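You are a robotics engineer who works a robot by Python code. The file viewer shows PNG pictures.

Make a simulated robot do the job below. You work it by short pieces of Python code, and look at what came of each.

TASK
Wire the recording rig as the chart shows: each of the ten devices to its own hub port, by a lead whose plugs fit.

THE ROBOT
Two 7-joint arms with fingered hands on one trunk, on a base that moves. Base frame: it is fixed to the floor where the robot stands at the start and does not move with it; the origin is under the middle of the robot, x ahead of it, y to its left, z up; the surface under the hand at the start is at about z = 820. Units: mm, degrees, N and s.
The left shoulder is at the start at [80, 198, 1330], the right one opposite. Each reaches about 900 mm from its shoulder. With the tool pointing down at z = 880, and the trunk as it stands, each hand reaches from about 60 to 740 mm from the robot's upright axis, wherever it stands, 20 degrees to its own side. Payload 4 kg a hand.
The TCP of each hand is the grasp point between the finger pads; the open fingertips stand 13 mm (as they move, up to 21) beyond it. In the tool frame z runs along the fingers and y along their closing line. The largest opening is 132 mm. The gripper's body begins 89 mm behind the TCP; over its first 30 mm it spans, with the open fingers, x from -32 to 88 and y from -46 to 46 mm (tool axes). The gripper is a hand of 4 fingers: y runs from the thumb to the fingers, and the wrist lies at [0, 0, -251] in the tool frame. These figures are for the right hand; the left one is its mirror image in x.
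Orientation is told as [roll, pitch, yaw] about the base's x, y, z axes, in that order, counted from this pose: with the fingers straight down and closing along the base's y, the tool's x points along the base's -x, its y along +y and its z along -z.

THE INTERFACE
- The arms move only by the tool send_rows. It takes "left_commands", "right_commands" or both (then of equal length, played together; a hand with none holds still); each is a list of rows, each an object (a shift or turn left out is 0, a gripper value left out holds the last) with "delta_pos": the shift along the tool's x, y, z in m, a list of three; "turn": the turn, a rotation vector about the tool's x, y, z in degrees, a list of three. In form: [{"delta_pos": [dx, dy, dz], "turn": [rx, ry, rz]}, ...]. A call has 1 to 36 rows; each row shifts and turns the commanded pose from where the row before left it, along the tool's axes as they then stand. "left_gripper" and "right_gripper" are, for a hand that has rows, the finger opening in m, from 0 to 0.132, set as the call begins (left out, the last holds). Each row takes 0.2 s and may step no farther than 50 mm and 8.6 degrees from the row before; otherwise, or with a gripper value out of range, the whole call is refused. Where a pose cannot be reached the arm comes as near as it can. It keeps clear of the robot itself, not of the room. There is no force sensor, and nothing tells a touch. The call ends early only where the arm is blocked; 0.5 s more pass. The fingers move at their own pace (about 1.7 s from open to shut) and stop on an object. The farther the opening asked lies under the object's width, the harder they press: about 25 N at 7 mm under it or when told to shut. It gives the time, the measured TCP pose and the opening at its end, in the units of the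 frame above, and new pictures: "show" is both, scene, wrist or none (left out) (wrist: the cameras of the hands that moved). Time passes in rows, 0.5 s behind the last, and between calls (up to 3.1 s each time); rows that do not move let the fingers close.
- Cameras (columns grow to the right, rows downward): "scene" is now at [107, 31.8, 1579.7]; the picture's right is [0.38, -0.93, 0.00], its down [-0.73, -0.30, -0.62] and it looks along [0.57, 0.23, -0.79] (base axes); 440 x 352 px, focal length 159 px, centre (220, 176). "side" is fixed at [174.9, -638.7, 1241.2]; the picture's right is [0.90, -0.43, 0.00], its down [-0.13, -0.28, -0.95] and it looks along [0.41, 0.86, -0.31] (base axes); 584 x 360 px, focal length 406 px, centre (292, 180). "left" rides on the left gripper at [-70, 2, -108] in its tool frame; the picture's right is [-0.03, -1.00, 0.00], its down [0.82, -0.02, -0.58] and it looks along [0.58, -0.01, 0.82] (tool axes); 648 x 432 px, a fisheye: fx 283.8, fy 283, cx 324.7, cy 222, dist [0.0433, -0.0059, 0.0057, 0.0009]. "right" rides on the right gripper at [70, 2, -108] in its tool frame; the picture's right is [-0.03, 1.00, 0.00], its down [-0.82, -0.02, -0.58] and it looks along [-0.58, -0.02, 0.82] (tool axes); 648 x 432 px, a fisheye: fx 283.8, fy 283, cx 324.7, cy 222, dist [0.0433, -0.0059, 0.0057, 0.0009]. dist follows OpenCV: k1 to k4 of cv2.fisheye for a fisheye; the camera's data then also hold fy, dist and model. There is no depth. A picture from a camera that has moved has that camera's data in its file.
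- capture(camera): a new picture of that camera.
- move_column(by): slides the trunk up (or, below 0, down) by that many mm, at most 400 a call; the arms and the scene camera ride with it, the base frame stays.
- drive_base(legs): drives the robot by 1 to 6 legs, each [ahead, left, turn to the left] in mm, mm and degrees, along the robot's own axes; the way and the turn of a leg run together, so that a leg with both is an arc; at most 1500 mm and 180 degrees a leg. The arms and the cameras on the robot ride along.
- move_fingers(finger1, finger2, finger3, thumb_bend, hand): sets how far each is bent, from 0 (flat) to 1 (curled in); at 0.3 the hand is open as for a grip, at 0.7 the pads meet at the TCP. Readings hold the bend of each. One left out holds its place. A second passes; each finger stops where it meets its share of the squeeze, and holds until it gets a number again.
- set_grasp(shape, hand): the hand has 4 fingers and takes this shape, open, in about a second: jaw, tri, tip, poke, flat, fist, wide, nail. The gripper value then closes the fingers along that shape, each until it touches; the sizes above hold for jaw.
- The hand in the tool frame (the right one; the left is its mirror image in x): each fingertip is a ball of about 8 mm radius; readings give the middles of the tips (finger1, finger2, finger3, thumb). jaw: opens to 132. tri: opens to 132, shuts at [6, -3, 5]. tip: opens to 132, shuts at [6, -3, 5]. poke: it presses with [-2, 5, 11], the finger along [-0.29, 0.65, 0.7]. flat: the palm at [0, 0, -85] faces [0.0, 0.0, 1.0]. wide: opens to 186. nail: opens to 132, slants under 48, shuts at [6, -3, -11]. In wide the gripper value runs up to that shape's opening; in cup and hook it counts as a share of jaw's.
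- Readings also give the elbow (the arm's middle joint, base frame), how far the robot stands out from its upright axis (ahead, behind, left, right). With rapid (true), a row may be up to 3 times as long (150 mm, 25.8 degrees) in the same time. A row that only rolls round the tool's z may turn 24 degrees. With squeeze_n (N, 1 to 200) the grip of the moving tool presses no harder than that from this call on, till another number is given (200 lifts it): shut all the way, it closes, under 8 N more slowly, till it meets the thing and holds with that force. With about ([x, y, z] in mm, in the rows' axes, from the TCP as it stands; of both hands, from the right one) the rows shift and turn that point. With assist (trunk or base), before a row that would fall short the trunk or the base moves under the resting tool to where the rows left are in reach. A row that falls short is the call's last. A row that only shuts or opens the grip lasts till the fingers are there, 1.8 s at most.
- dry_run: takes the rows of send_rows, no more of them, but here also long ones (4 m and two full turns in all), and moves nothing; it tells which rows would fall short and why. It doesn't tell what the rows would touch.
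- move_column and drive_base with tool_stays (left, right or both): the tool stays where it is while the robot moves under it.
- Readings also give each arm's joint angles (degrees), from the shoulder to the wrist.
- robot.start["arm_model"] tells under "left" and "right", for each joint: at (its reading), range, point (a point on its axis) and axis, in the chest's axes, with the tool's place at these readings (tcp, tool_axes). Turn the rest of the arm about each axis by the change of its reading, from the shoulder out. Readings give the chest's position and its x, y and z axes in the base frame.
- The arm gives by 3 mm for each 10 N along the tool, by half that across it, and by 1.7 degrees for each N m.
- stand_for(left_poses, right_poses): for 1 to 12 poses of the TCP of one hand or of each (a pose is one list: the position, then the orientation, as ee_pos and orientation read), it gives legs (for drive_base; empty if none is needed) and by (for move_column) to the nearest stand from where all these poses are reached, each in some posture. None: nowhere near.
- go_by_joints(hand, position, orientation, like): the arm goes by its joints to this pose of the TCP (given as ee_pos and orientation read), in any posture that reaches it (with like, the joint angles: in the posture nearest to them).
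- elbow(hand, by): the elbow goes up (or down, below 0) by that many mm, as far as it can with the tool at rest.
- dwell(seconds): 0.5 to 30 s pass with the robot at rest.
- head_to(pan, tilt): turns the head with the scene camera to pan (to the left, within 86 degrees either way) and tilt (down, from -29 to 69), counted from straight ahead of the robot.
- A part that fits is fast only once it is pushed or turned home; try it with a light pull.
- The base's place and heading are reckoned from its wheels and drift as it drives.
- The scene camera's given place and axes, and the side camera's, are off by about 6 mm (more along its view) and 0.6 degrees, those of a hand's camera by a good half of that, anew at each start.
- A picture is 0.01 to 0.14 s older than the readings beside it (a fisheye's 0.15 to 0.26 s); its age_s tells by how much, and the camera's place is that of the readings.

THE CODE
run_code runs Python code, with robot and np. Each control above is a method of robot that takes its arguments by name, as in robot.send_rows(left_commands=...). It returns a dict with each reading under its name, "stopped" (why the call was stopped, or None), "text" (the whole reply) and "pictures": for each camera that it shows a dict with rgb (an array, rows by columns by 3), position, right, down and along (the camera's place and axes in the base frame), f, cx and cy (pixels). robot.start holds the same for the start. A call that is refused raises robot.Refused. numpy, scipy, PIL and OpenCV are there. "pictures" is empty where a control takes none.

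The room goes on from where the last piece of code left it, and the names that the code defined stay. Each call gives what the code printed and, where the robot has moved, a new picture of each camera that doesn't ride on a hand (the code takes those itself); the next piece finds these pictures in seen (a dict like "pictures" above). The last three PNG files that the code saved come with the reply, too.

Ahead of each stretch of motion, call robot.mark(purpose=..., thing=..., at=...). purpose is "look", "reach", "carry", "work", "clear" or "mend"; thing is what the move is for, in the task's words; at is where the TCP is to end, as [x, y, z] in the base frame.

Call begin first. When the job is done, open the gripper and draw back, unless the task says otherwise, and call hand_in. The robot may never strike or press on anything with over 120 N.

Request:
begin()

```text
The code runs in /workdir/runs/start0.
time: 0.0
left_ee_pos: [307.6, 452.6, 987.0]
left_orientation: [-0.2, 0.0, 0.1]
left_grip_width: 131.9
left_shape: jaw
left_bend: [0.3, 0.3, 0.3, 0.3]
left_fingertips: [[-18.0, 73.8, 5.3], [18.1, 74.4, 4.0], [18.0, -73.9, 4.6], [-17.2, -74.3, 4.9]]
left_joint angles: [48.5, -38.2, 91.8, 64.6, 105.9, 163.9, 147.3]
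left_elbow: [115.0, 236.3, 1126.9]
right_ee_pos: [639.0, 73.1, 1120.4]
right_orientation: [0.0, 0.0, 0.0]
right_grip_width: 131.8
right_shape: jaw
right_bend: [0.3, 0.3, 0.3, 0.3]
right_fingertips: [[17.6, 73.9, 5.2], [-18.0, 73.9, 5.4], [-18.0, -73.7, 5.4], [18.5, -73.6, 4.6]]
right_joint angles: [-25.8, 67.9, 12.5, 35.4, 113.4, 155.6, 49.2]
right_elbow: [376.0, -52.5, 1275.7]
trunk travel left (down, up): [-739.0, 101.0]
robot x, y, heading: [-1.8, 1.5, 0.1]
stands out: [700.0, 275.0, 536.0, 287.0]
chest position: [3.1, 1.9, 1330.1]
chest axes: [[1.0, 0.0, -0.0024], [0.0, 1.0, -0.0014], [0.0024, 0.0014, 1.0]]
head pan, tilt: [22.0, 51.8]
at 0 s; pictures: scene, side
```

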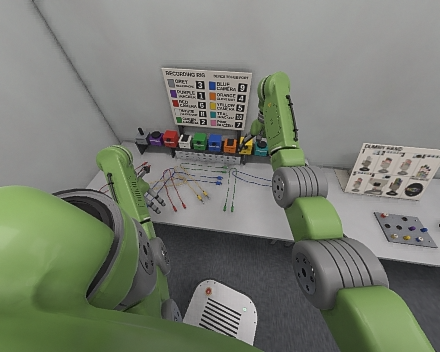

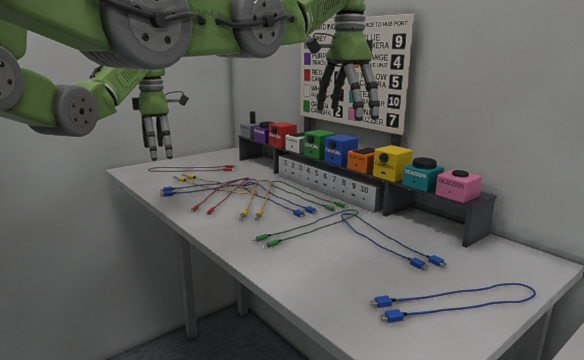

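```python
from PIL import Image
import cv2, json
P={}
for c in ['scene','side','left','right']:
    r=robot.capture(camera=c)
    P[c]=r['pictures'][c]
    print(c,{k:v for k,v in P[c].items() if k!='rgb'})
def save(img,name,s=1,crop=None):
    if crop: img=img[crop[1]:crop[3],crop[0]:crop[2]]
    if s!=1: img=cv2.resize(img,None,fx=s,fy=s,interpolation=cv2.INTER_CUBIC)
    Image.fromarray(img).save(name)
save(P['left']['rgb'],'l.png',2);save(P['right']['rgb'],'r.png',2);save(P['side']['rgb'],'s.png',3)
print(robot.start.keys()); print(robot.start['arm_model'])
```

```text
scene {'position': array([ 107. ,   31.8, 1579.7]), 'right': array([ 3.753e-01, -9.269e-01,  4.000e-04]), 'down': array([-0.7296, -0.2956, -0.6166]), 'along': array([ 0.5717,  0.2311, -0.7873]), 'f': 158.8, 'cx': 220.0, 'cy': 176.0, 'age_s': 0.119}
side {'position': array([ 174.9, -638.7, 1241.2]), 'right': array([ 0.9035, -0.4285,  0.    ]), 'down': array([-0.1317, -0.2776, -0.9516]), 'along': array([ 0.4078,  0.8598, -0.3073]), 'f': 405.9, 'cx': 292.0, 'cy': 180.0, 'age_s': 0.124}
left {'position': array([ 378.2,  455. , 1094.1]), 'right': array([ 0.0254, -0.9997,  0.0026]), 'down': array([-0.8158, -0.0193,  0.578 ]), 'along': array([-0.5778, -0.0167, -0.8161]), 'f': 283.8, 'cx': 324.7, 'cy': 222.0, 'fy': 283.0, 'dist': array([ 0.0433, -0.0059,  0.0057,  0.0009]), 'model': 'fisheye', 'age_s': 0.262}
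right {'position': array([ 571.5,   75.6, 1228.6]), 'right': array([ 2.660e-02,  9.997e-01, -2.000e-04]), 'down': array([ 0.8168, -0.0217,  0.5765]), 'along': array([ 0.5763, -0.0155, -0.8171]), 'f': 283.8, 'cx': 324.7, 'cy': 222.0, 'fy': 283.0, 'dist': array([ 0.0433, -0.0059,  0.0057,  0.0009]), 'model': 'fisheye', 'age_s': 0.181}
dict_keys(['stopped', 'text', 'time', 'left_ee_pos', 'left_orientation', 'left_grip_width', 'left_shape', 'left_bend', 'left_fingertips', 'left_joint angles', 'left_elbow', 'right_ee_pos', 'right_orientation', 'right_grip_width', 'right_shape', 'right_bend', 'right_fingertips', 'right_joint angles', 'right_elbow', 'trunk travel left (down, up)', 'robot x, y, heading', 'stands out', 'chest position', 'chest axes', 'head pan, tilt', 'pictures', 'arm_model'])
{'left': {'at': [48.54, -38.19, 91.75, 64.56, 105.86, 163.88, 147.28], 'range': [[-107.0, 107.0], [-66.0, 124.0], [-26.0, 95.0], [2.0, 147.0], [-164.0, 164.0], [-164.0, 164.0], [-172.0, 172.0]], 'point': [[76.5, 195.6, 100.6], [76.8, 195.7, 0.6], [8.4, 118.1, -131.7], [112.1, 235.5, -202.0], [180.4, 312.7, -187.5], [301.3, 449.7, -89.2], [301.6, 449.8, -159.2]], 'axis': [[-0.0024, -0.0014, 1.0], [0.7494, -0.6621, 0.0009], [0.7494, -0.6621, 0.0009], [0.7494, -0.6621, 0.0009], [-0.5828, -0.6603, -0.4737], [-0.7305, -0.4689, 0.4965], [-0.0039, -0.0019, 1.0]], 'slides': [False, False, False, False, False, False, False], 'tcp': [302.3, 450.2, -340.6], 'tool_axes': [[-1.0, 0.0001, -0.0039], [0.0001, 1.0, 0.0019], [0.0039, 0.0019, -1.0]]}, 'right': {'at': [-25.79, 67.88, 12.48, 35.39, 113.38, 155.61, 49.18], 'range': [[-107.0, 107.0], [-66.0, 124.0], [-26.0, 95.0], [2.0, 147.0], [-164.0, 164.0], [-164.0, 164.0], [-172.0, 172.0]], 'point': [[76.5, -199.5, 100.1], [76.8, -199.4, 0.1], [217.0, -131.6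, -62.7], [371.5, -56.9, -54.8], [464.8, -11.9, -44.6], [632.8, 69.3, 46.1], [633.1, 69.4, -23.9]], 'axis': [[0.0024, 0.0014, -1.0], [0.435, -0.9004, -0.0002], [0.435, -0.9004, -0.0002], [0.435, -0.9004, -0.0002], [0.8099, 0.3912, 0.437], [0.5683, 0.6563, -0.4963], [0.0042, 0.0023, -1.0]], 'slides': [False, False, False, False, False, False, False], 'tcp': [633.9, 69.9, -205.3], 'tool_axes': [[-1.0, 0.0003, -0.0042], [0.0003, 1.0, 0.0023], [0.0042, 0.0023, -1.0]]}}
at 0 s; pictures: l.png, r.png, s.png
```

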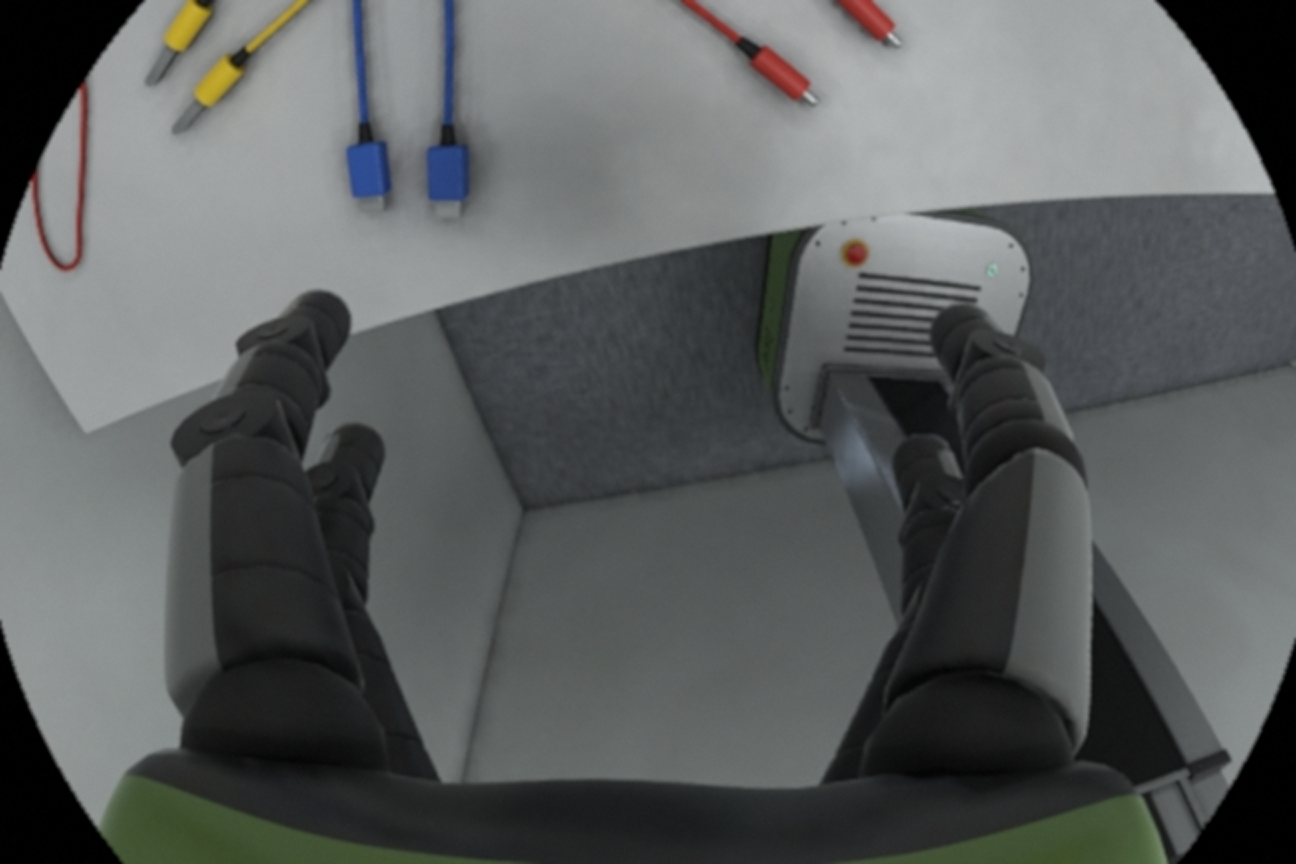

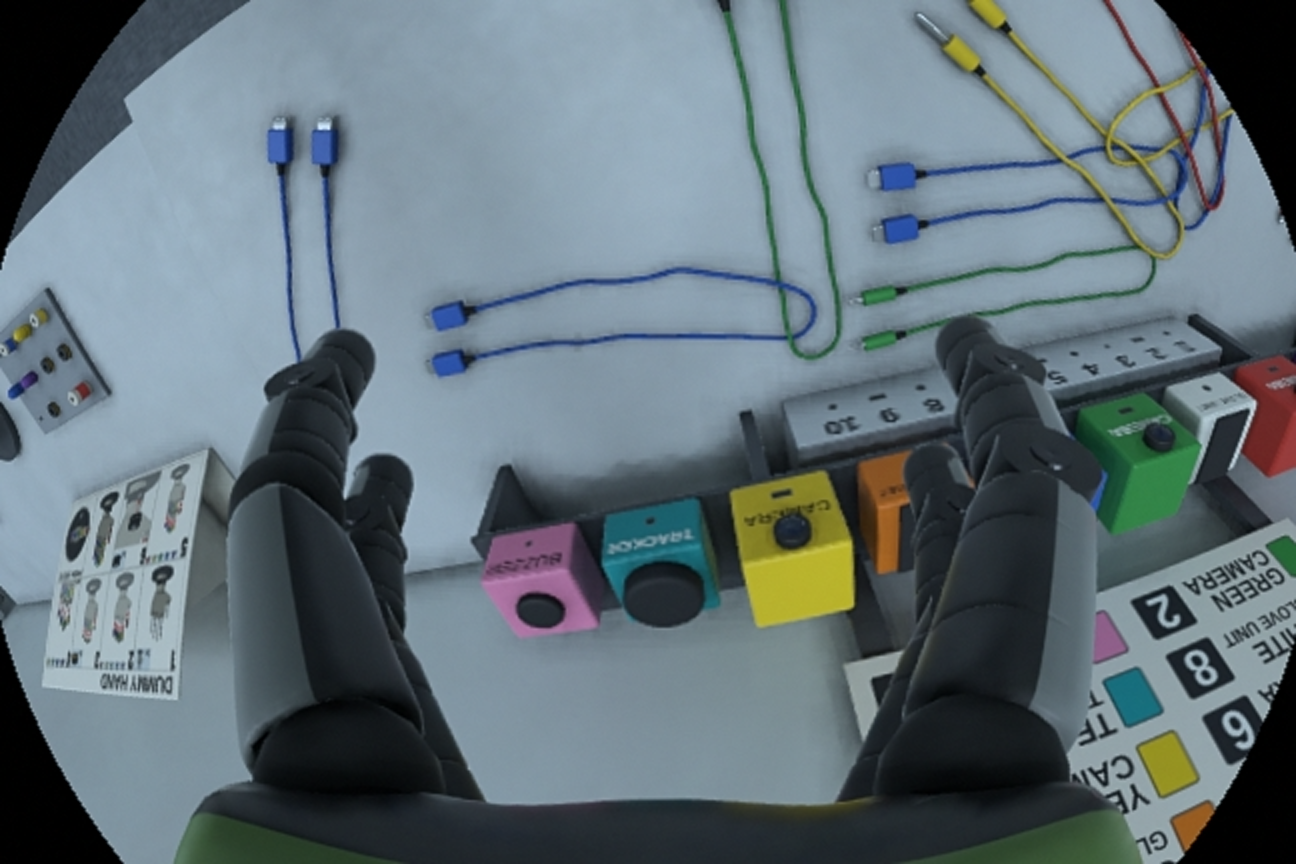

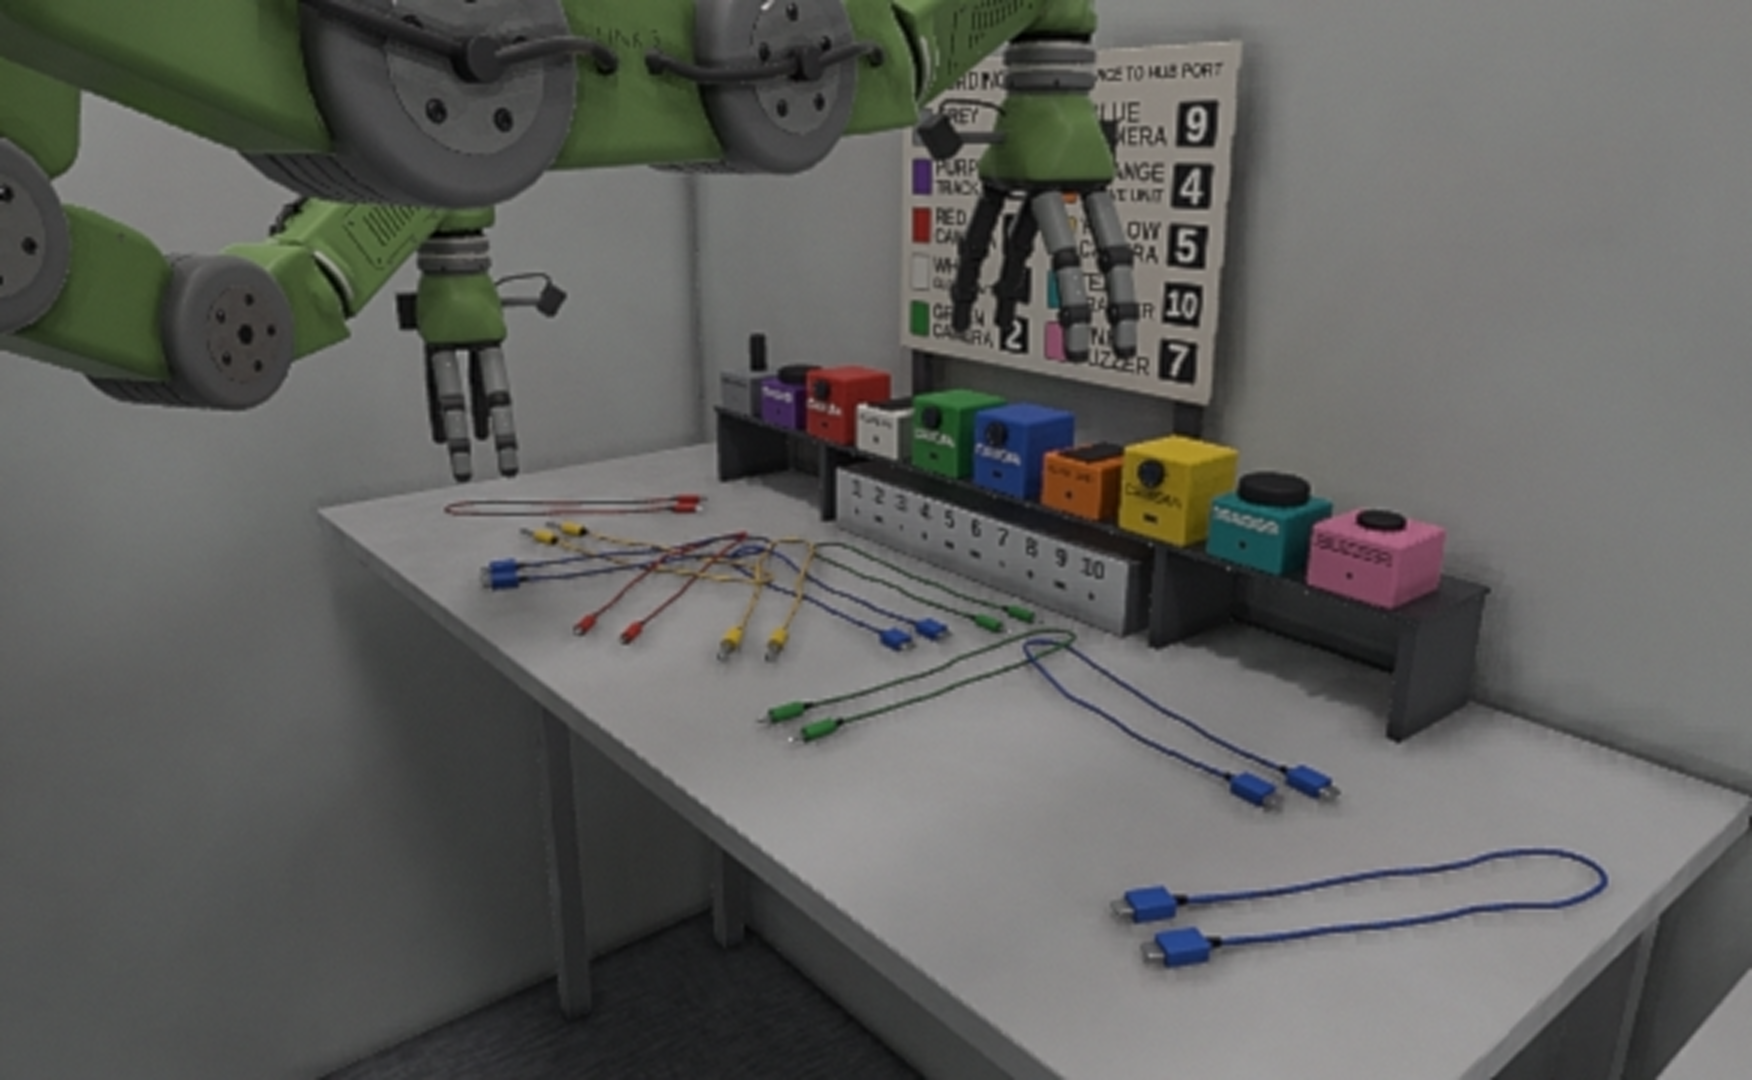

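```python
save(P['scene']['rgb'],'a.png',6,(80,55,330,245))
save(P['side']['rgb'],'b.png',6,(230,100,510,260))
save(P['side']['rgb'],'c.png',7,(130,150,380,260))
```

```text
at 0 s; pictures: a.png, b.png, c.png
```

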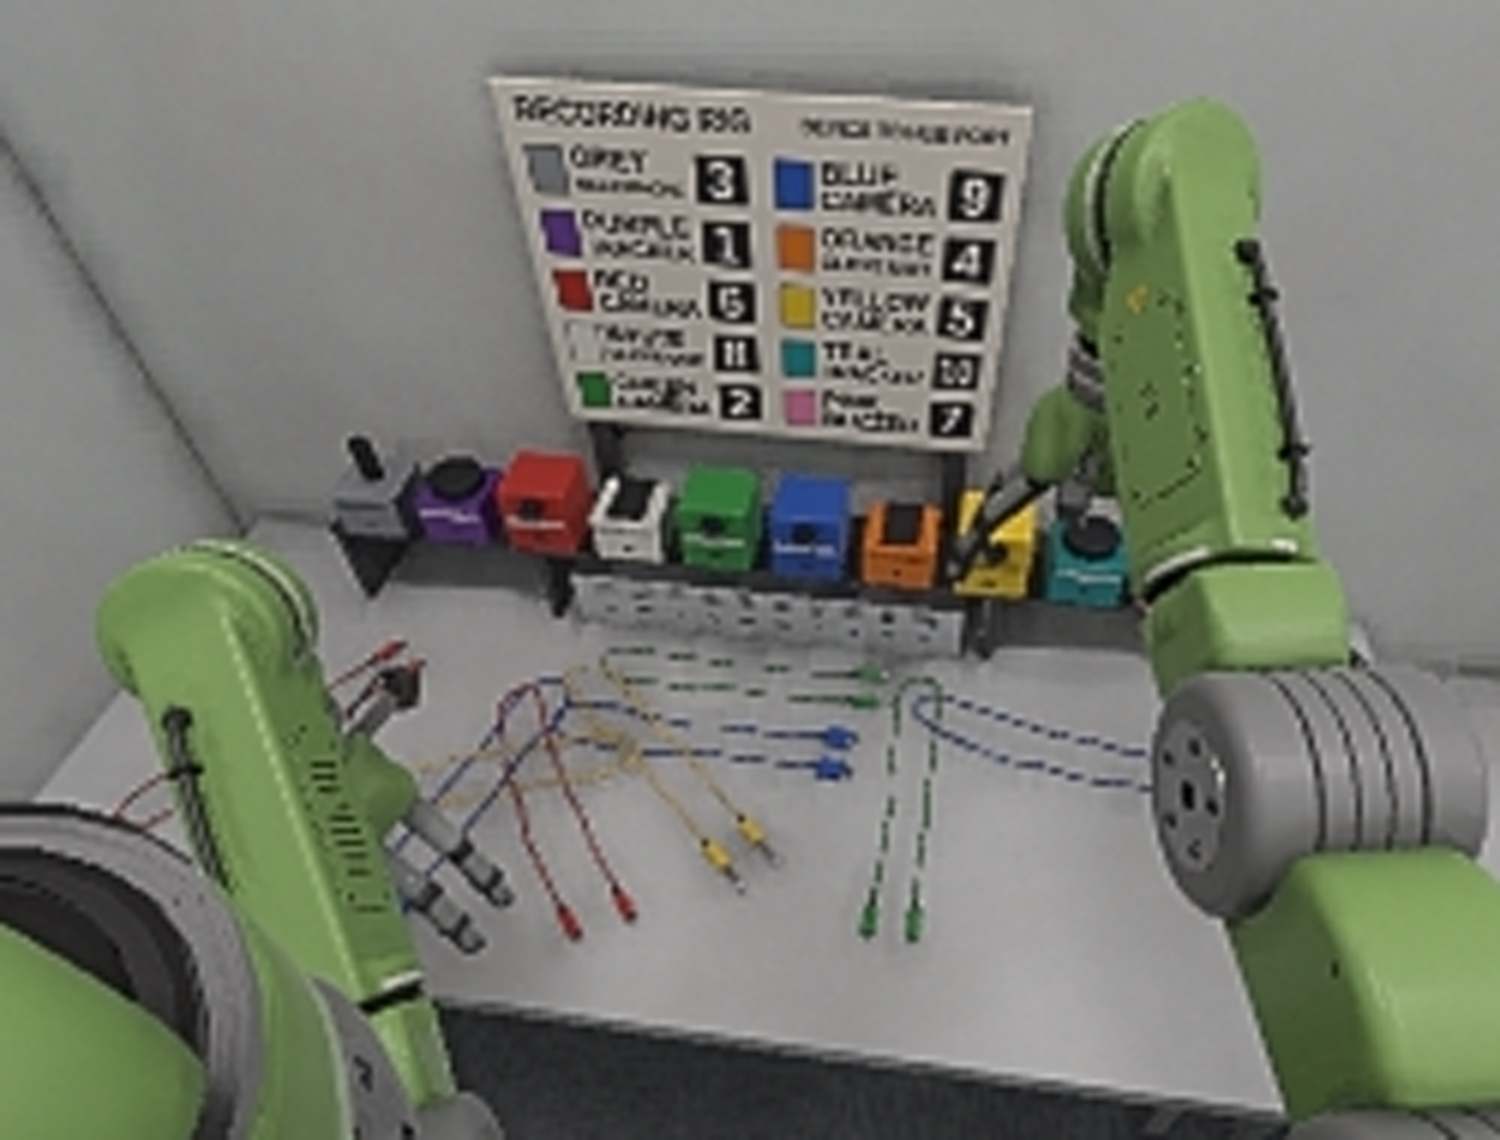

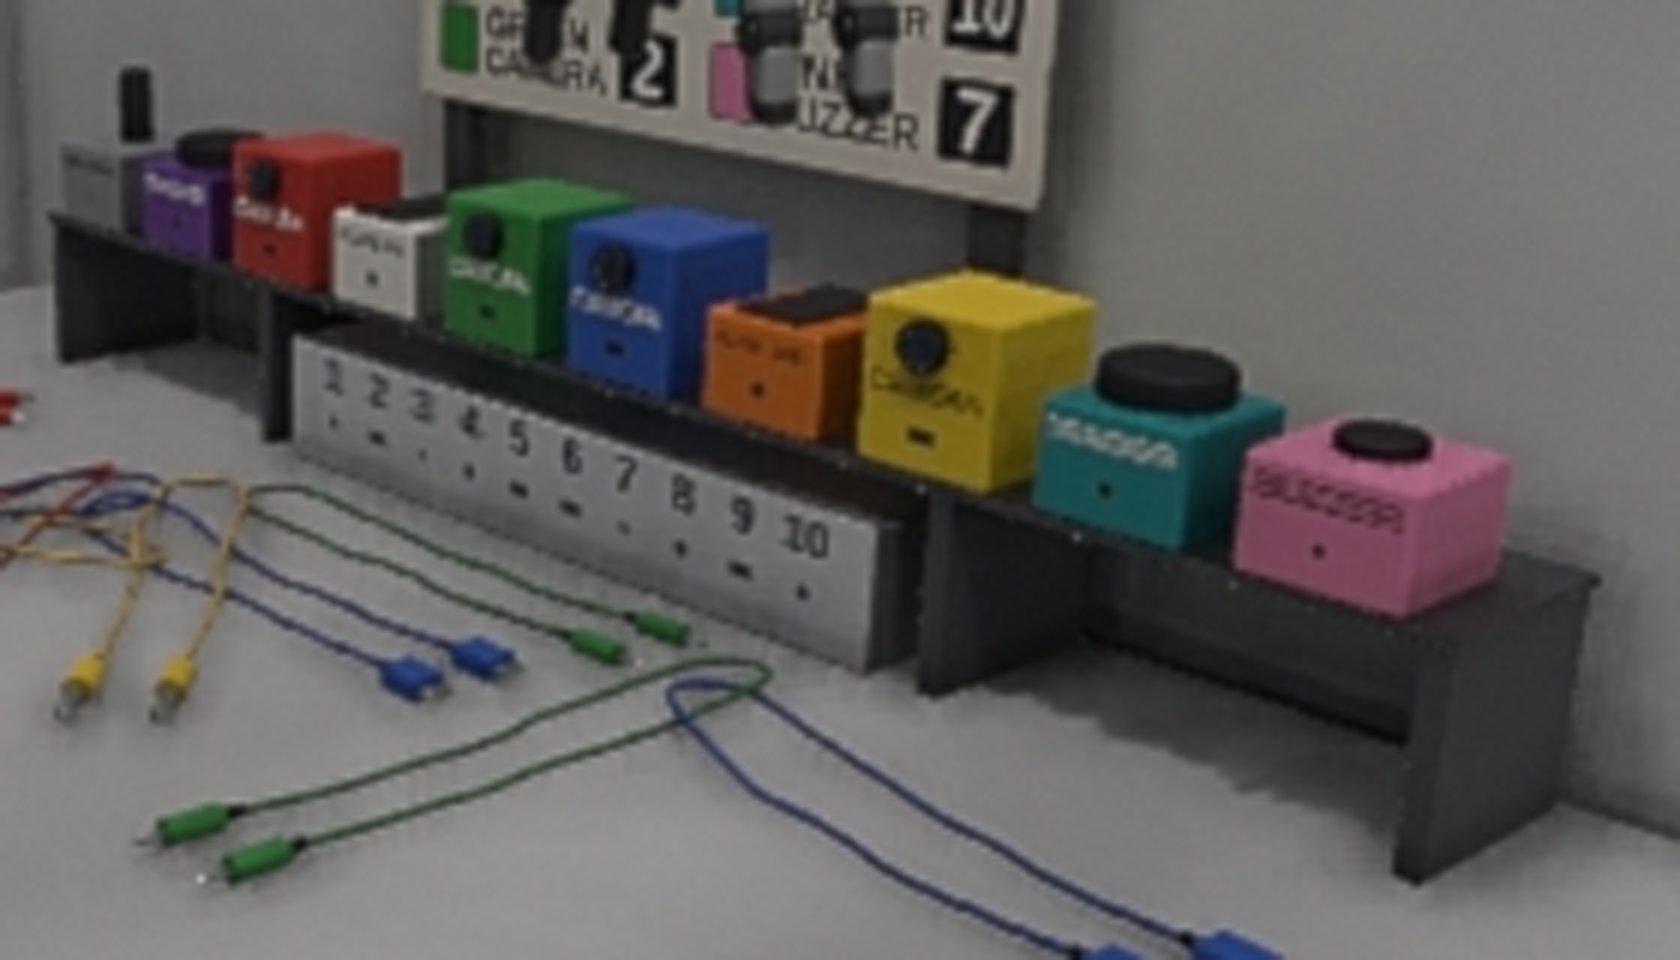

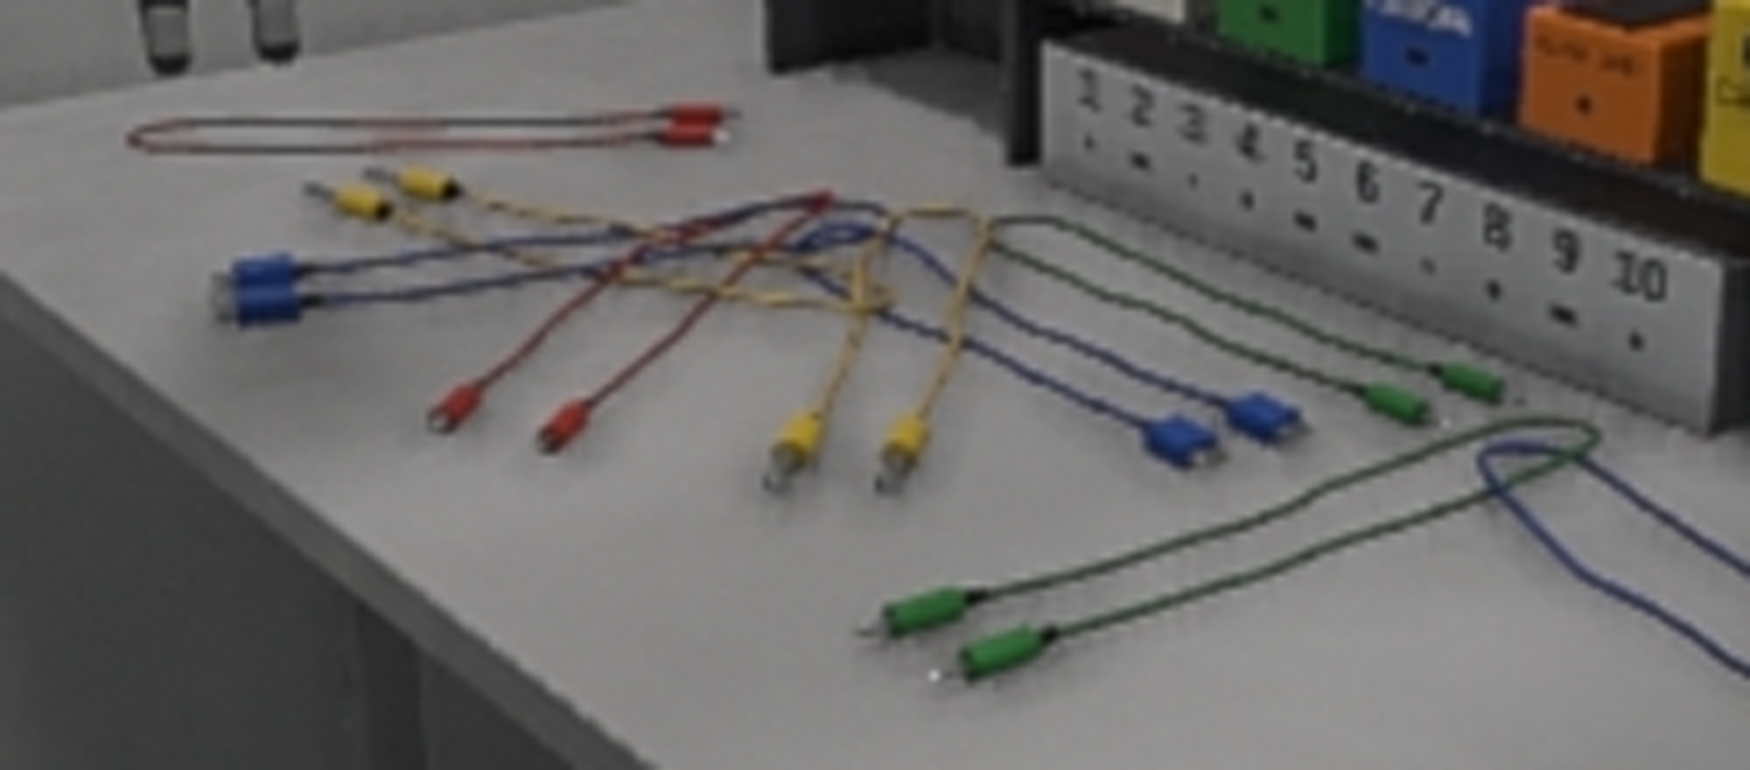

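```python
from scipy.spatial.transform import Rotation as Rot
from scipy.optimize import least_squares
np.set_printoptions(precision=2,suppress=True,linewidth=150)
def camR(c):
    M=np.array([c['right'],c['down'],c['along']]).T
    u,_,vt=np.linalg.svd(M); return u@vt
def proj(c,X):
    X=np.atleast_2d(np.array(X,float)); q=(X-c['position'])@camR(c)
    if c.get('model')=='fisheye':
        r=np.hypot(q[:,0],q[:,1])+1e-12; th=np.arctan2(r,q[:,2]); k=c['dist']
        td=th*(1+k[0]*th**2+k[1]*th**4+k[2]*th**6+k[3]*th**8)
        o=np.c_[c['f']*td*q[:,0]/r+c['cx'],c['fy']*td*q[:,1]/r+c['cy']]
    else: o=np.c_[c['f']*q[:,0]/q[:,2]+c['cx'],c['f']*q[:,1]/q[:,2]+c['cy']]
    return o
def ray(c,uv):
    uv=np.atleast_2d(np.array(uv,float))
    if c.get('model')=='fisheye':
        x=(uv[:,0]-c['cx'])/c['f']; y=(uv[:,1]-c['cy'])/c['fy']; td=np.hypot(x,y)+1e-12; th=td.copy(); k=c['dist']
        for _ in range(20): th=td/(1+k[0]*th**2+k[1]*th**4+k[2]*th**6+k[3]*th**8)
        d=np.c_[np.sin(th)*x/td,np.sin(th)*y/td,np.cos(th)]
    else:
        d=np.c_[(uv[:,0]-c['cx'])/c['f'],(uv[:,1]-c['cy'])/c['f'],np.ones(len(uv))]; d/=np.linalg.norm(d,axis=1)[:,None]
    return d@camR(c).T
def onz(c,uv,z):
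    d=ray(c,uv); return c['position']+d*((z-c['position'][2])/d[:,2])[:,None]
def tri(obs):
    A=np.zeros((3,3));b=np.zeros(3)
    for c,uv in obs:
        d=ray(c,uv)[0];M=np.eye(3)-np.outer(d,d);A+=M;b+=M@c['position']
    X=np.linalg.solve(A,b)
    return X,[proj(c,X)[0]-np.array(uv) for c,uv in obs]
S=P['side'];Rr=P['right'];L=P['left'];Sc=P['scene']
sb=lambda x,y:(230+x/6,100+y/6)
s3=lambda x,y:(x/3,y/3)
h=lambda x,y:(x/2,y/2)
for n,a,b in [('pink',sb(1318,550),h(529,544)),('teal',sb(1105,489),h(651,521)),('yel',sb(920,437),h(782,493)),('green',sb(487,312),h(1126,410)),('white',sb(372,278),h(1208,388)),('red',sb(269,247),h(1273,369)),
  ('h10',sb(803,591),h(833,407)),('h9',sb(740,570),h(877,397)),('h8',sb(680,548),h(919,388)),('h4',sb(468,470),h(1074,353)),('h2',sb(377,437),h(1139,340)),('h1',sb(334,422),h(1167,334)),
  ('b1',s3(1150,903),h(325,145)),('b2',s3(1183,946),h(280,145)),('b3',s3(1253,789),h(449,316)),('b4',s3(1308,780),h(449,362)),('b5',s3(896,639),h(897,176)),('g',s3(988,623),h(879,295)),('y',s3(777,638),h(961,53))]:
    X,e=tri([(S,a),(Rr,b)]);print(n,X,np.array(e).ravel())
```

```text
pink [859.61 -18.94 939.79] [ 0.74 -0.63  0.47 -1.36]
teal [837.19  70.36 940.36] [ 0.81 -0.58  0.58 -1.58]
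yel [814.59 159.1  940.51] [ 0.88 -0.48  0.72 -1.73]
green [750.44 429.82 939.98] [ 1.07  0.05  1.42 -1.58]
white [729.86 524.05 939.25] [ 0.97  0.26  1.5  -1.19]
red [708.   614.24 939.65] [ 1.    0.48  1.78 -1.  ]
h10 [801.34 217.03 852.58] [ 1.01 -0.32  0.81 -1.59]
h9 [792.16 253.7  852.1 ] [ 1.16 -0.3   0.98 -1.81]
h8 [782.58 289.39 853.01] [ 1.39 -0.28  1.25 -2.14]
h4 [746.45 439.38 852.86] [ 1.27  0.07  1.45 -1.71]
h2 [730.99 519.04 850.66] [ 1.08  0.21  1.37 -1.32]
h1 [722.7  557.54 849.72] [ 1.11  0.28  1.48 -1.28]
b1 [ 579.96 -160.04  825.34] [ 1.35 -0.3   0.61 -1.5 ]
b2 [ 572.03 -199.66  824.95] [ 1.48 -0.36  0.61 -1.53]
b3 [725.27 -83.8  826.25] [ 1.38 -0.58  0.74 -1.77]
b4 [765.66 -91.93 827.43] [ 1.02 -0.51  0.54 -1.3 ]
b5 [621.33 253.07 826.9 ] [ 1.34  0.15  1.4  -1.95]
g [714.11 250.88 827.75] [ 1.36 -0.12  1.25 -2.01]
y [525.45 293.99 828.42] [ 1.58  0.55  1.94 -2.29]
at 0 s; pictures: none, as the robot has not moved
```

```python
psi=np.radians(13.5)
Rg=Rot.from_euler('z',psi).as_matrix()
def ortho(c,z,u0,u1,v0,v1,s=1.0,Rg_=None,o=np.zeros(3)):
    Rg_=Rg if Rg_ is None else Rg_
    us=np.arange(u1,u0,-1/s); vs=np.arange(v1,v0,-1/s)
    V,U=np.meshgrid(vs,us); X=np.c_[U.ravel(),V.ravel(),np.full(U.size,z)]@Rg_.T+o
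    p=proj(c,X).astype(np.float32)
    q=(X-c['position'])@camR(c); p[q[:,2]<0]=-10
    return cv2.remap(c['rgb'],p[:,0].reshape(U.shape)-.5,p[:,1].reshape(U.shape)-.5,cv2.INTER_CUBIC)
def grid(im,u0,u1,v0,v1,s,step=100):
    im=im.copy()
    for u in range(int(np.ceil(u0/step)*step),int(u1),step):
        y=int((u1-u)*s); cv2.line(im,(0,y),(im.shape[1],y),(255,255,255),1); cv2.putText(im,str(u),(2,y-2),0,.5,(255,0,255),1)
    for v in range(int(np.ceil(v0/step)*step),int(v1),step):
        x=int((v1-v)*s); cv2.line(im,(x,0),(x,im.shape[0]),(255,255,255),1); cv2.putText(im,str(v),(x+2,14),0,.5,(255,0,255),1)
    return im
b=(300,1000,-550,850)
for n,c in [('a',S),('b',Rr),('c',Sc)]:
    save(grid(ortho(c,824,*b,1.2),*b,1.2),n+'.png')
```

```text
at 0 s; pictures: a.png, b.png, c.png
```

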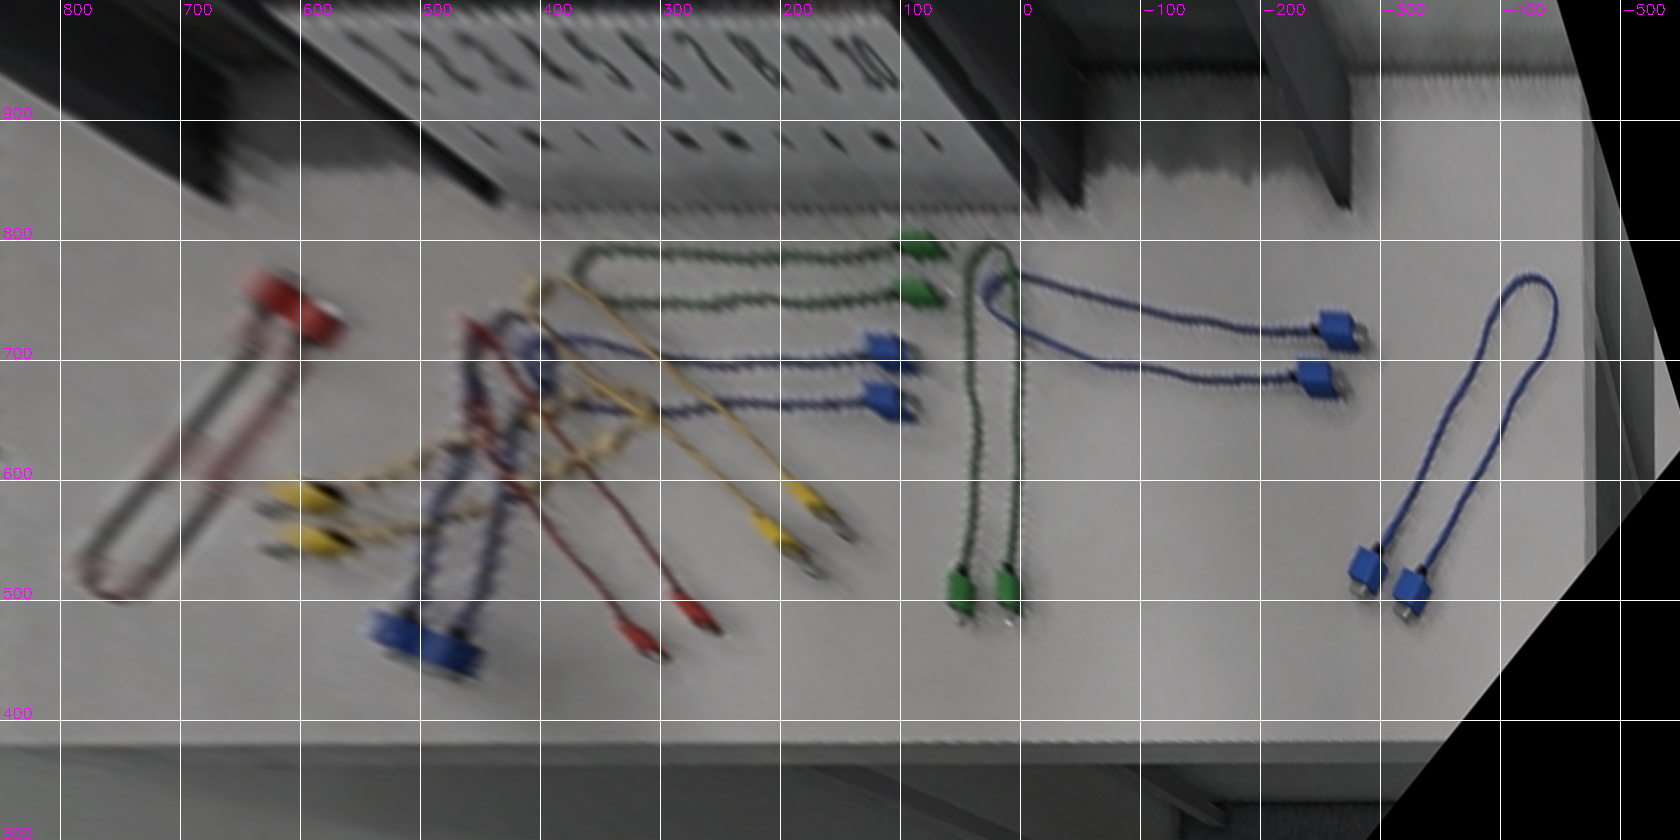

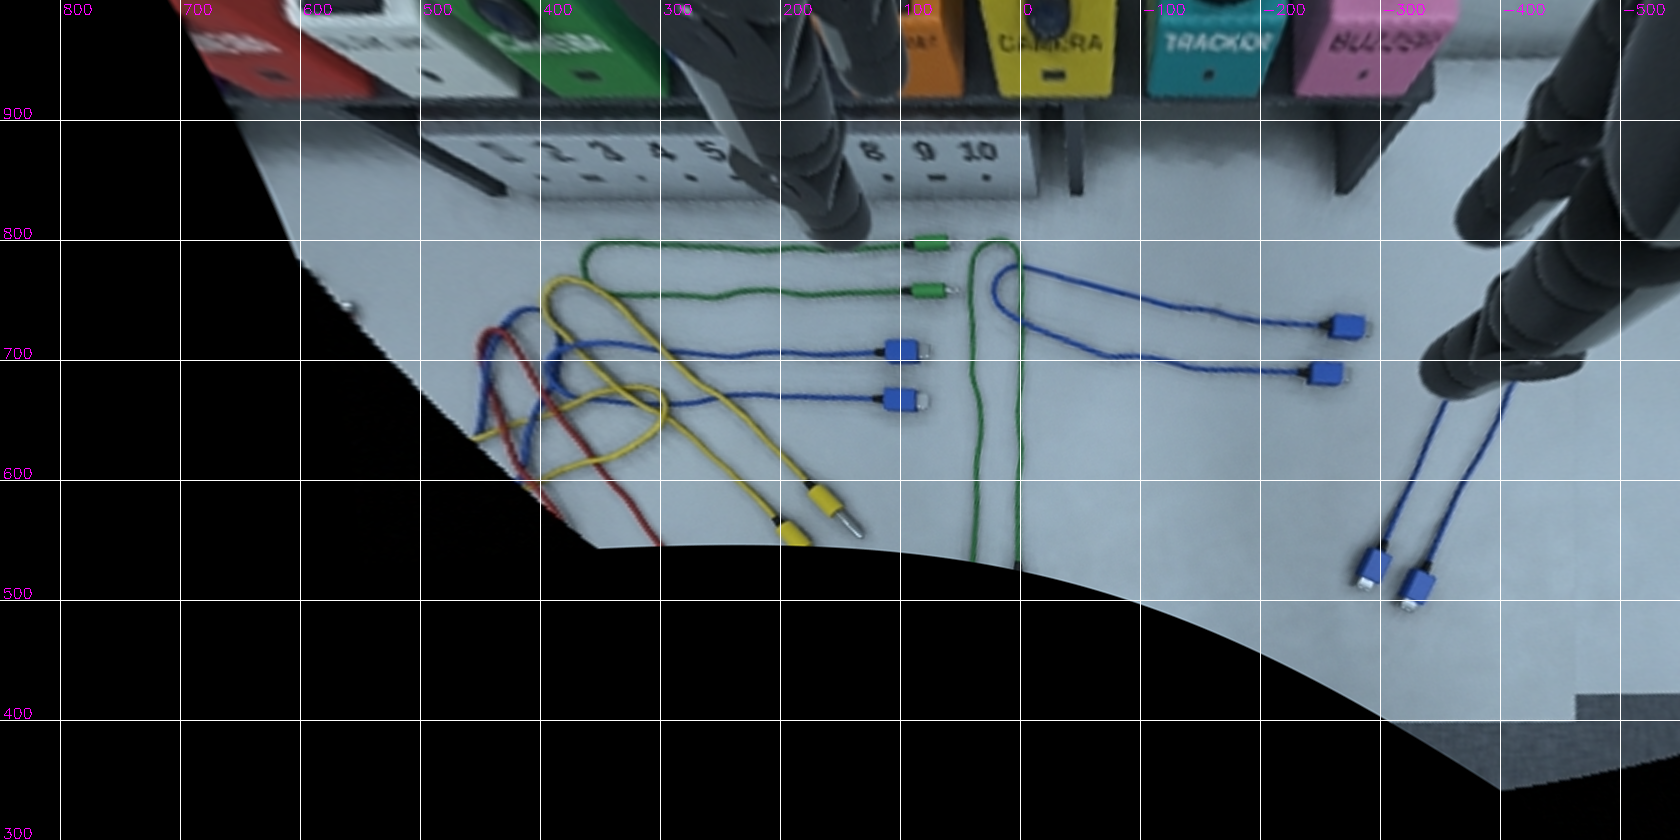

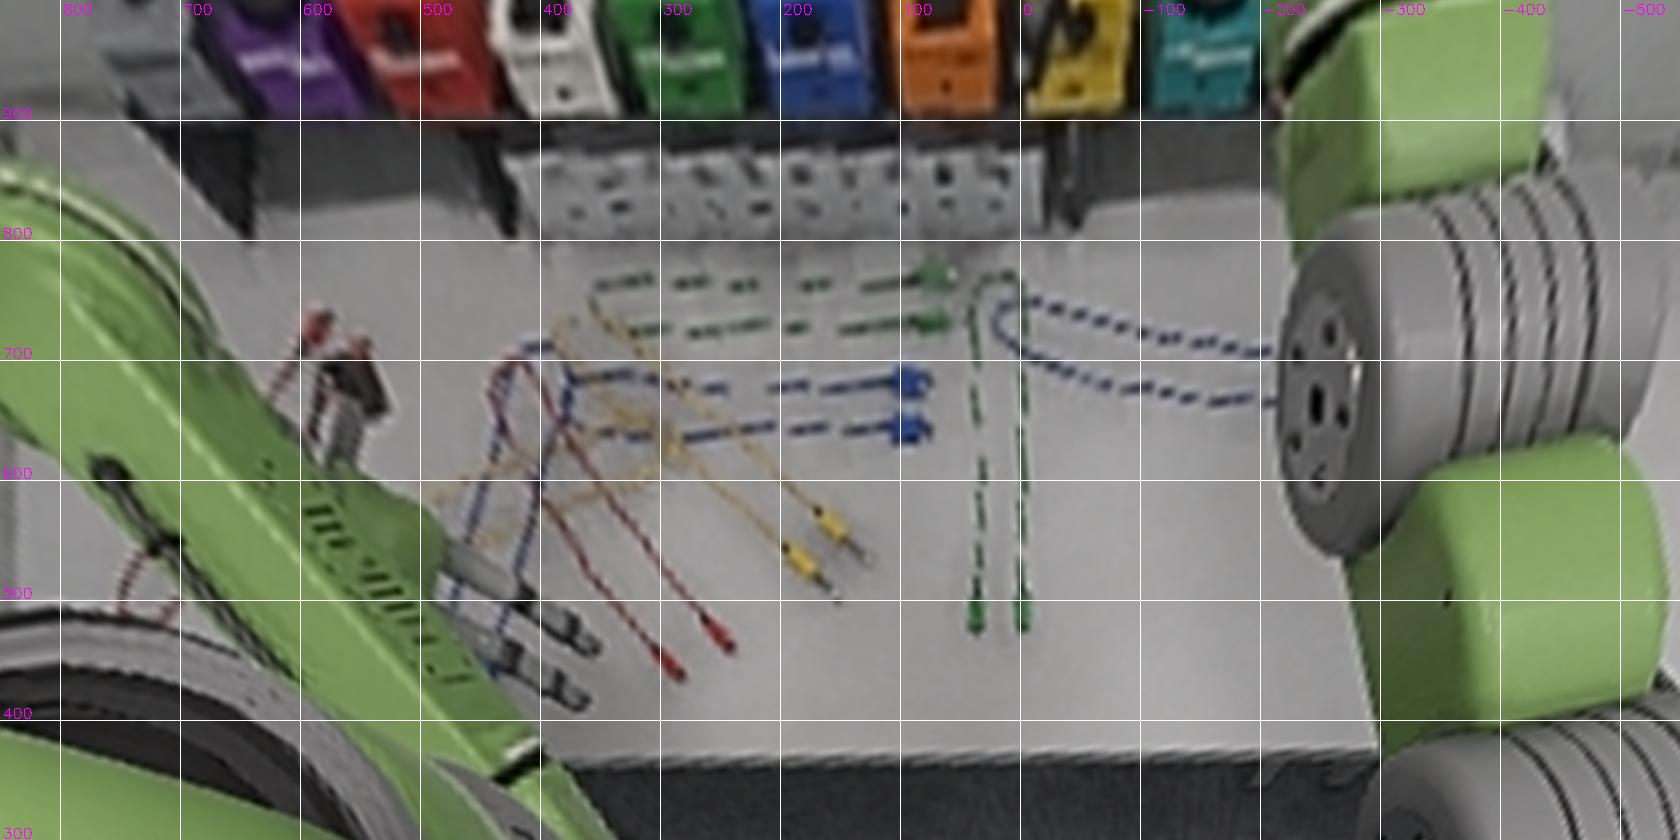

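```python
AM=robot.start['arm_model']
R0=np.diag([-1.,1,-1])
def ori2R(o): return Rot.from_euler('xyz',o,degrees=True).as_matrix()@R0
def R2ori(R): return Rot.from_matrix(R@R0.T).as_euler('xyz',degrees=True)
def rv(v): return cv2.Rodrigues(np.array(v,float))[0]
class Arm:
    def __init__(s,m):
        s.at=np.array(m['at']);s.rg=np.array(m['range']);s.p=np.array(m['point']);s.a=np.array(m['axis']);s.a/=np.linalg.norm(s.a,axis=1)[:,None]
        s.tcp=np.array(m['tcp']);s.R=np.array(m['tool_axes']).T
    def fk(s,q):
        R=np.eye(3);t=np.zeros(3);ps=[];ax=[]
        for i in range(7):
            ps.append(R@s.p[i]+t);ax.append(R@s.a[i])
            Ri=rv(s.a[i]*np.radians(q[i]-s.at[i])); t=R@(s.p[i]-Ri@s.p[i])+t; R=R@Ri
        return R@s.tcp+t,R@s.R,np.array(ps),np.array(ax)
    def ik(s,p,R,q0,it=60,mg=3):
        q=np.array(q0,float)
        for k in range(it):
            x,Rx,ps,ax=s.fk(q); e=np.r_[(p-x)/300,cv2.Rodrigues(R@Rx.T)[0].ravel()]
            if np.linalg.norm(e)<1e-3: return q,True
            J=np.r_[np.cross(ax,x-ps).T/300,ax.T]
            w=np.ones(7)
            for _ in range(3):
                Jw=J*w; dq=w*(Jw.T@np.linalg.solve(Jw@Jw.T+1e-3*np.eye(6),e))
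                bad=((q<=s.rg[:,0]+mg+1e-6)&(dq<0))|((q>=s.rg[:,1]-mg-1e-6)&(dq>0))
                if not bad.any(): break
                w[bad]=0
            dq*=min(1,0.4/(np.abs(dq).max()+1e-9))
            q=np.clip(q+np.degrees(dq),s.rg[:,0]+mg,s.rg[:,1]-mg)
        return q,False
ARM={k:Arm(AM[k]) for k in AM}
for k in ARM:
    a=ARM[k];print(k,np.linalg.norm(np.diff(a.p,axis=0),axis=1)); print(a.fk(np.zeros(7))[2], a.fk(np.zeros(7))[:2])
def toolR(head,tilt,flip=False):
    # fingers lean towards heading by tilt; tool x points backward (flip: forward)
    R=Rot.from_euler('z',head,degrees=True).as_matrix()@Rot.from_euler('y',-tilt,degrees=True).as_matrix()@R0
    return R@np.diag([-1.,-1,1]) if flip else R
rng=np.random.default_rng(0)
def sols(hand,p,R,n=12):
    a=ARM[hand];out=[]
    for i in range(n):
        q0=rng.uniform(a.rg[:,0],a.rg[:,1]);q0[0]*=.3
        q,ok=a.ik(p,R,q0)
        if ok: out.append(q)
    return out
chest=np.array([150,200,1250])
for nm,p,hd in [('h10',(815,24,852),0),('h1',(815,374,852),0),('pink',(815,-219,940),0),('RedA',(492,268,826),-140),('GreenA',(508,46,826),180),('BlueC',(707,100,826),-90),('YelB',(585,590,826),100),('BlueD',(475,505,826),165)]:
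    ss=sols('right',np.array(p)-chest,toolR(hd,35))
    print(nm,len(ss));
    for q in ss[:6]: print('   ',q.round())
```

```text
left [100.   167.94 171.69 104.09 207.48  70.  ]
[[  76.5   195.6   100.6 ]
 [  76.75  195.67    0.6 ]
 [  77.21  195.9  -167.34]
 [ 113.65  196.21 -335.12]
 [  77.84  196.26 -432.85]
 [  78.35  196.52 -640.33]
 [  78.57  196.63 -710.33]] (array([  79.08,  196.91, -891.74]), array([[ 0.,  1.,  0.],
       [ 1., -0.,  0.],
       [ 0.,  0., -1.]]))
right [100.   167.92 171.79 104.09 207.47  70.  ]
[[  76.5  -199.5   100.1 ]
 [  76.78 -199.42    0.1 ]
 [  77.18 -199.14 -167.82]
 [ 113.64 -198.86 -335.7 ]
 [  77.79 -198.79 -433.41]
 [  78.25 -198.48 -640.88]
 [  78.37 -198.34 -710.88]] (array([  78.88, -198.14, -892.29]), array([[ 0.,  1.,  0.],
       [ 1., -0.,  0.],
       [ 0.,  0., -1.]]))
h10 5
    [ -3.  -2.  50.  60.  24. -87. -62.]
    [ -3.  28. -13. 103.  29. -99. -57.]
    [ -3.  33. -23. 107.  29. -99. -57.]
    [ -3. -12.  83.  23.  17. -70. -67.]
    [ -3. -12.  89.  14.  16. -67. -68.]
h1 7
    [-40.  40.  39.   5. 135.  69. 120.]
    [-40.  50.  -5.  53. 132.  85. 107.]
    [-40.  38.  32.  20. 135.  75. 115.]
    [-40.  49.  -3.  52.   2. -85. -23.]
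    [-40.  47.   1.  50. 133.  85. 108.]
    [-40.  39.  37.  10.  -5. -71. -23.]
pink 6
    [ 26.  43. -15.  97. 157. 115.  31.]
    [ 26.  41. -10.  95. 157. 115.  31.]
    [  26.   25.   23.   75.   50. -110.  -76.]
    [ 26.  11.  58.  45.  45. -98. -84.]
    [  26.   46.  -19.   99.   52. -114.  -73.]
    [ 26.  10.  60.  42.  44. -97. -85.]
RedA 0
GreenA 0
BlueC 7
    [ -27.   23.   55.    5.   12. -124.   69.]
    [ -27.   22.   51.   14.   15. -129.   70.]
    [ -27.   49.  -23.   76.   31. -154.   81.]
    [ -27.   33.    9.   59.   29. -152.   79.]
    [ -27.   23.   56.    5.   12. -124.   69.]
    [ -27.   23.   42.   27.   19. -136.   72.]
YelB 2
    [ -49.   62.  -23.   51.   52.  -82. -122.]
    [ -49.   57.  -13.   47.   52.  -82. -122.]
BlueD 3
    [ -50.   66.  -13.   29.   72. -120. -164.]
    [ -50.   62.   -2.   20.   71. -118. -166.]
    [ -50.   62.   -3.   21.   71. -118. -166.]
at 0 s; pictures: none, as the robot has not moved
```

```python
robot.mark(purpose='reach',thing='lead plug (shape the hand)',at=[639,73,1120])
r=robot.set_grasp(shape='tip',hand='right')
print(r['text'])
a=robot.capture(camera='right')['pictures']['right'];save(a['rgb'],'a.png',2)
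a=robot.capture(camera='side')['pictures']['side'];save(a['rgb'],'b.png',7,(290,0,410,130))
```

```text
time: 0.9
left_ee_pos: [307.4, 452.7, 987.2]
left_orientation: [-0.2, 0.0, 0.1]
left_grip_width: 131.9
left_shape: jaw
left_bend: [0.3, 0.3, 0.3, 0.3]
left_fingertips: [[-18.0, 73.8, 5.3], [18.1, 74.4, 4.0], [18.0, -73.9, 4.6], [-17.2, -74.3, 4.9]]
left_joint angles: [48.6, -38.2, 92.0, 64.3, 105.8, 164.0, 147.2]
left_elbow: [113.2, 236.2, 1126.3]
right_ee_pos: [639.4, 73.0, 1120.5]
right_orientation: [-0.1, 0.1, 0.0]
right_grip_width: 131.8
right_shape: tip
right_bend: [0.3, 0.3, 0.3, 0.3]
right_fingertips: [[17.6, 73.9, 5.2], [-18.0, 73.9, 5.4], [-18.0, -73.7, 5.4], [18.5, -73.6, 4.6]]
right_joint angles: [-25.8, 68.3, 12.0, 35.3, 113.6, 155.3, 49.4]
right_elbow: [375.8, -54.8, 1273.8]
trunk travel left (down, up): [-739.0, 101.0]
robot x, y, heading: [-1.8, 1.5, 0.1]
stands out: [701.0, 275.0, 536.0, 287.0]
chest position: [3.1, 1.9, 1330.1]
chest axes: [[1.0, 0.0, -0.0024], [0.0, 1.0, -0.0014], [0.0024, 0.0014, 1.0]]
head pan, tilt: [22.0, 51.8]
at 1 s; pictures: scene, side, a.png, b.png
```

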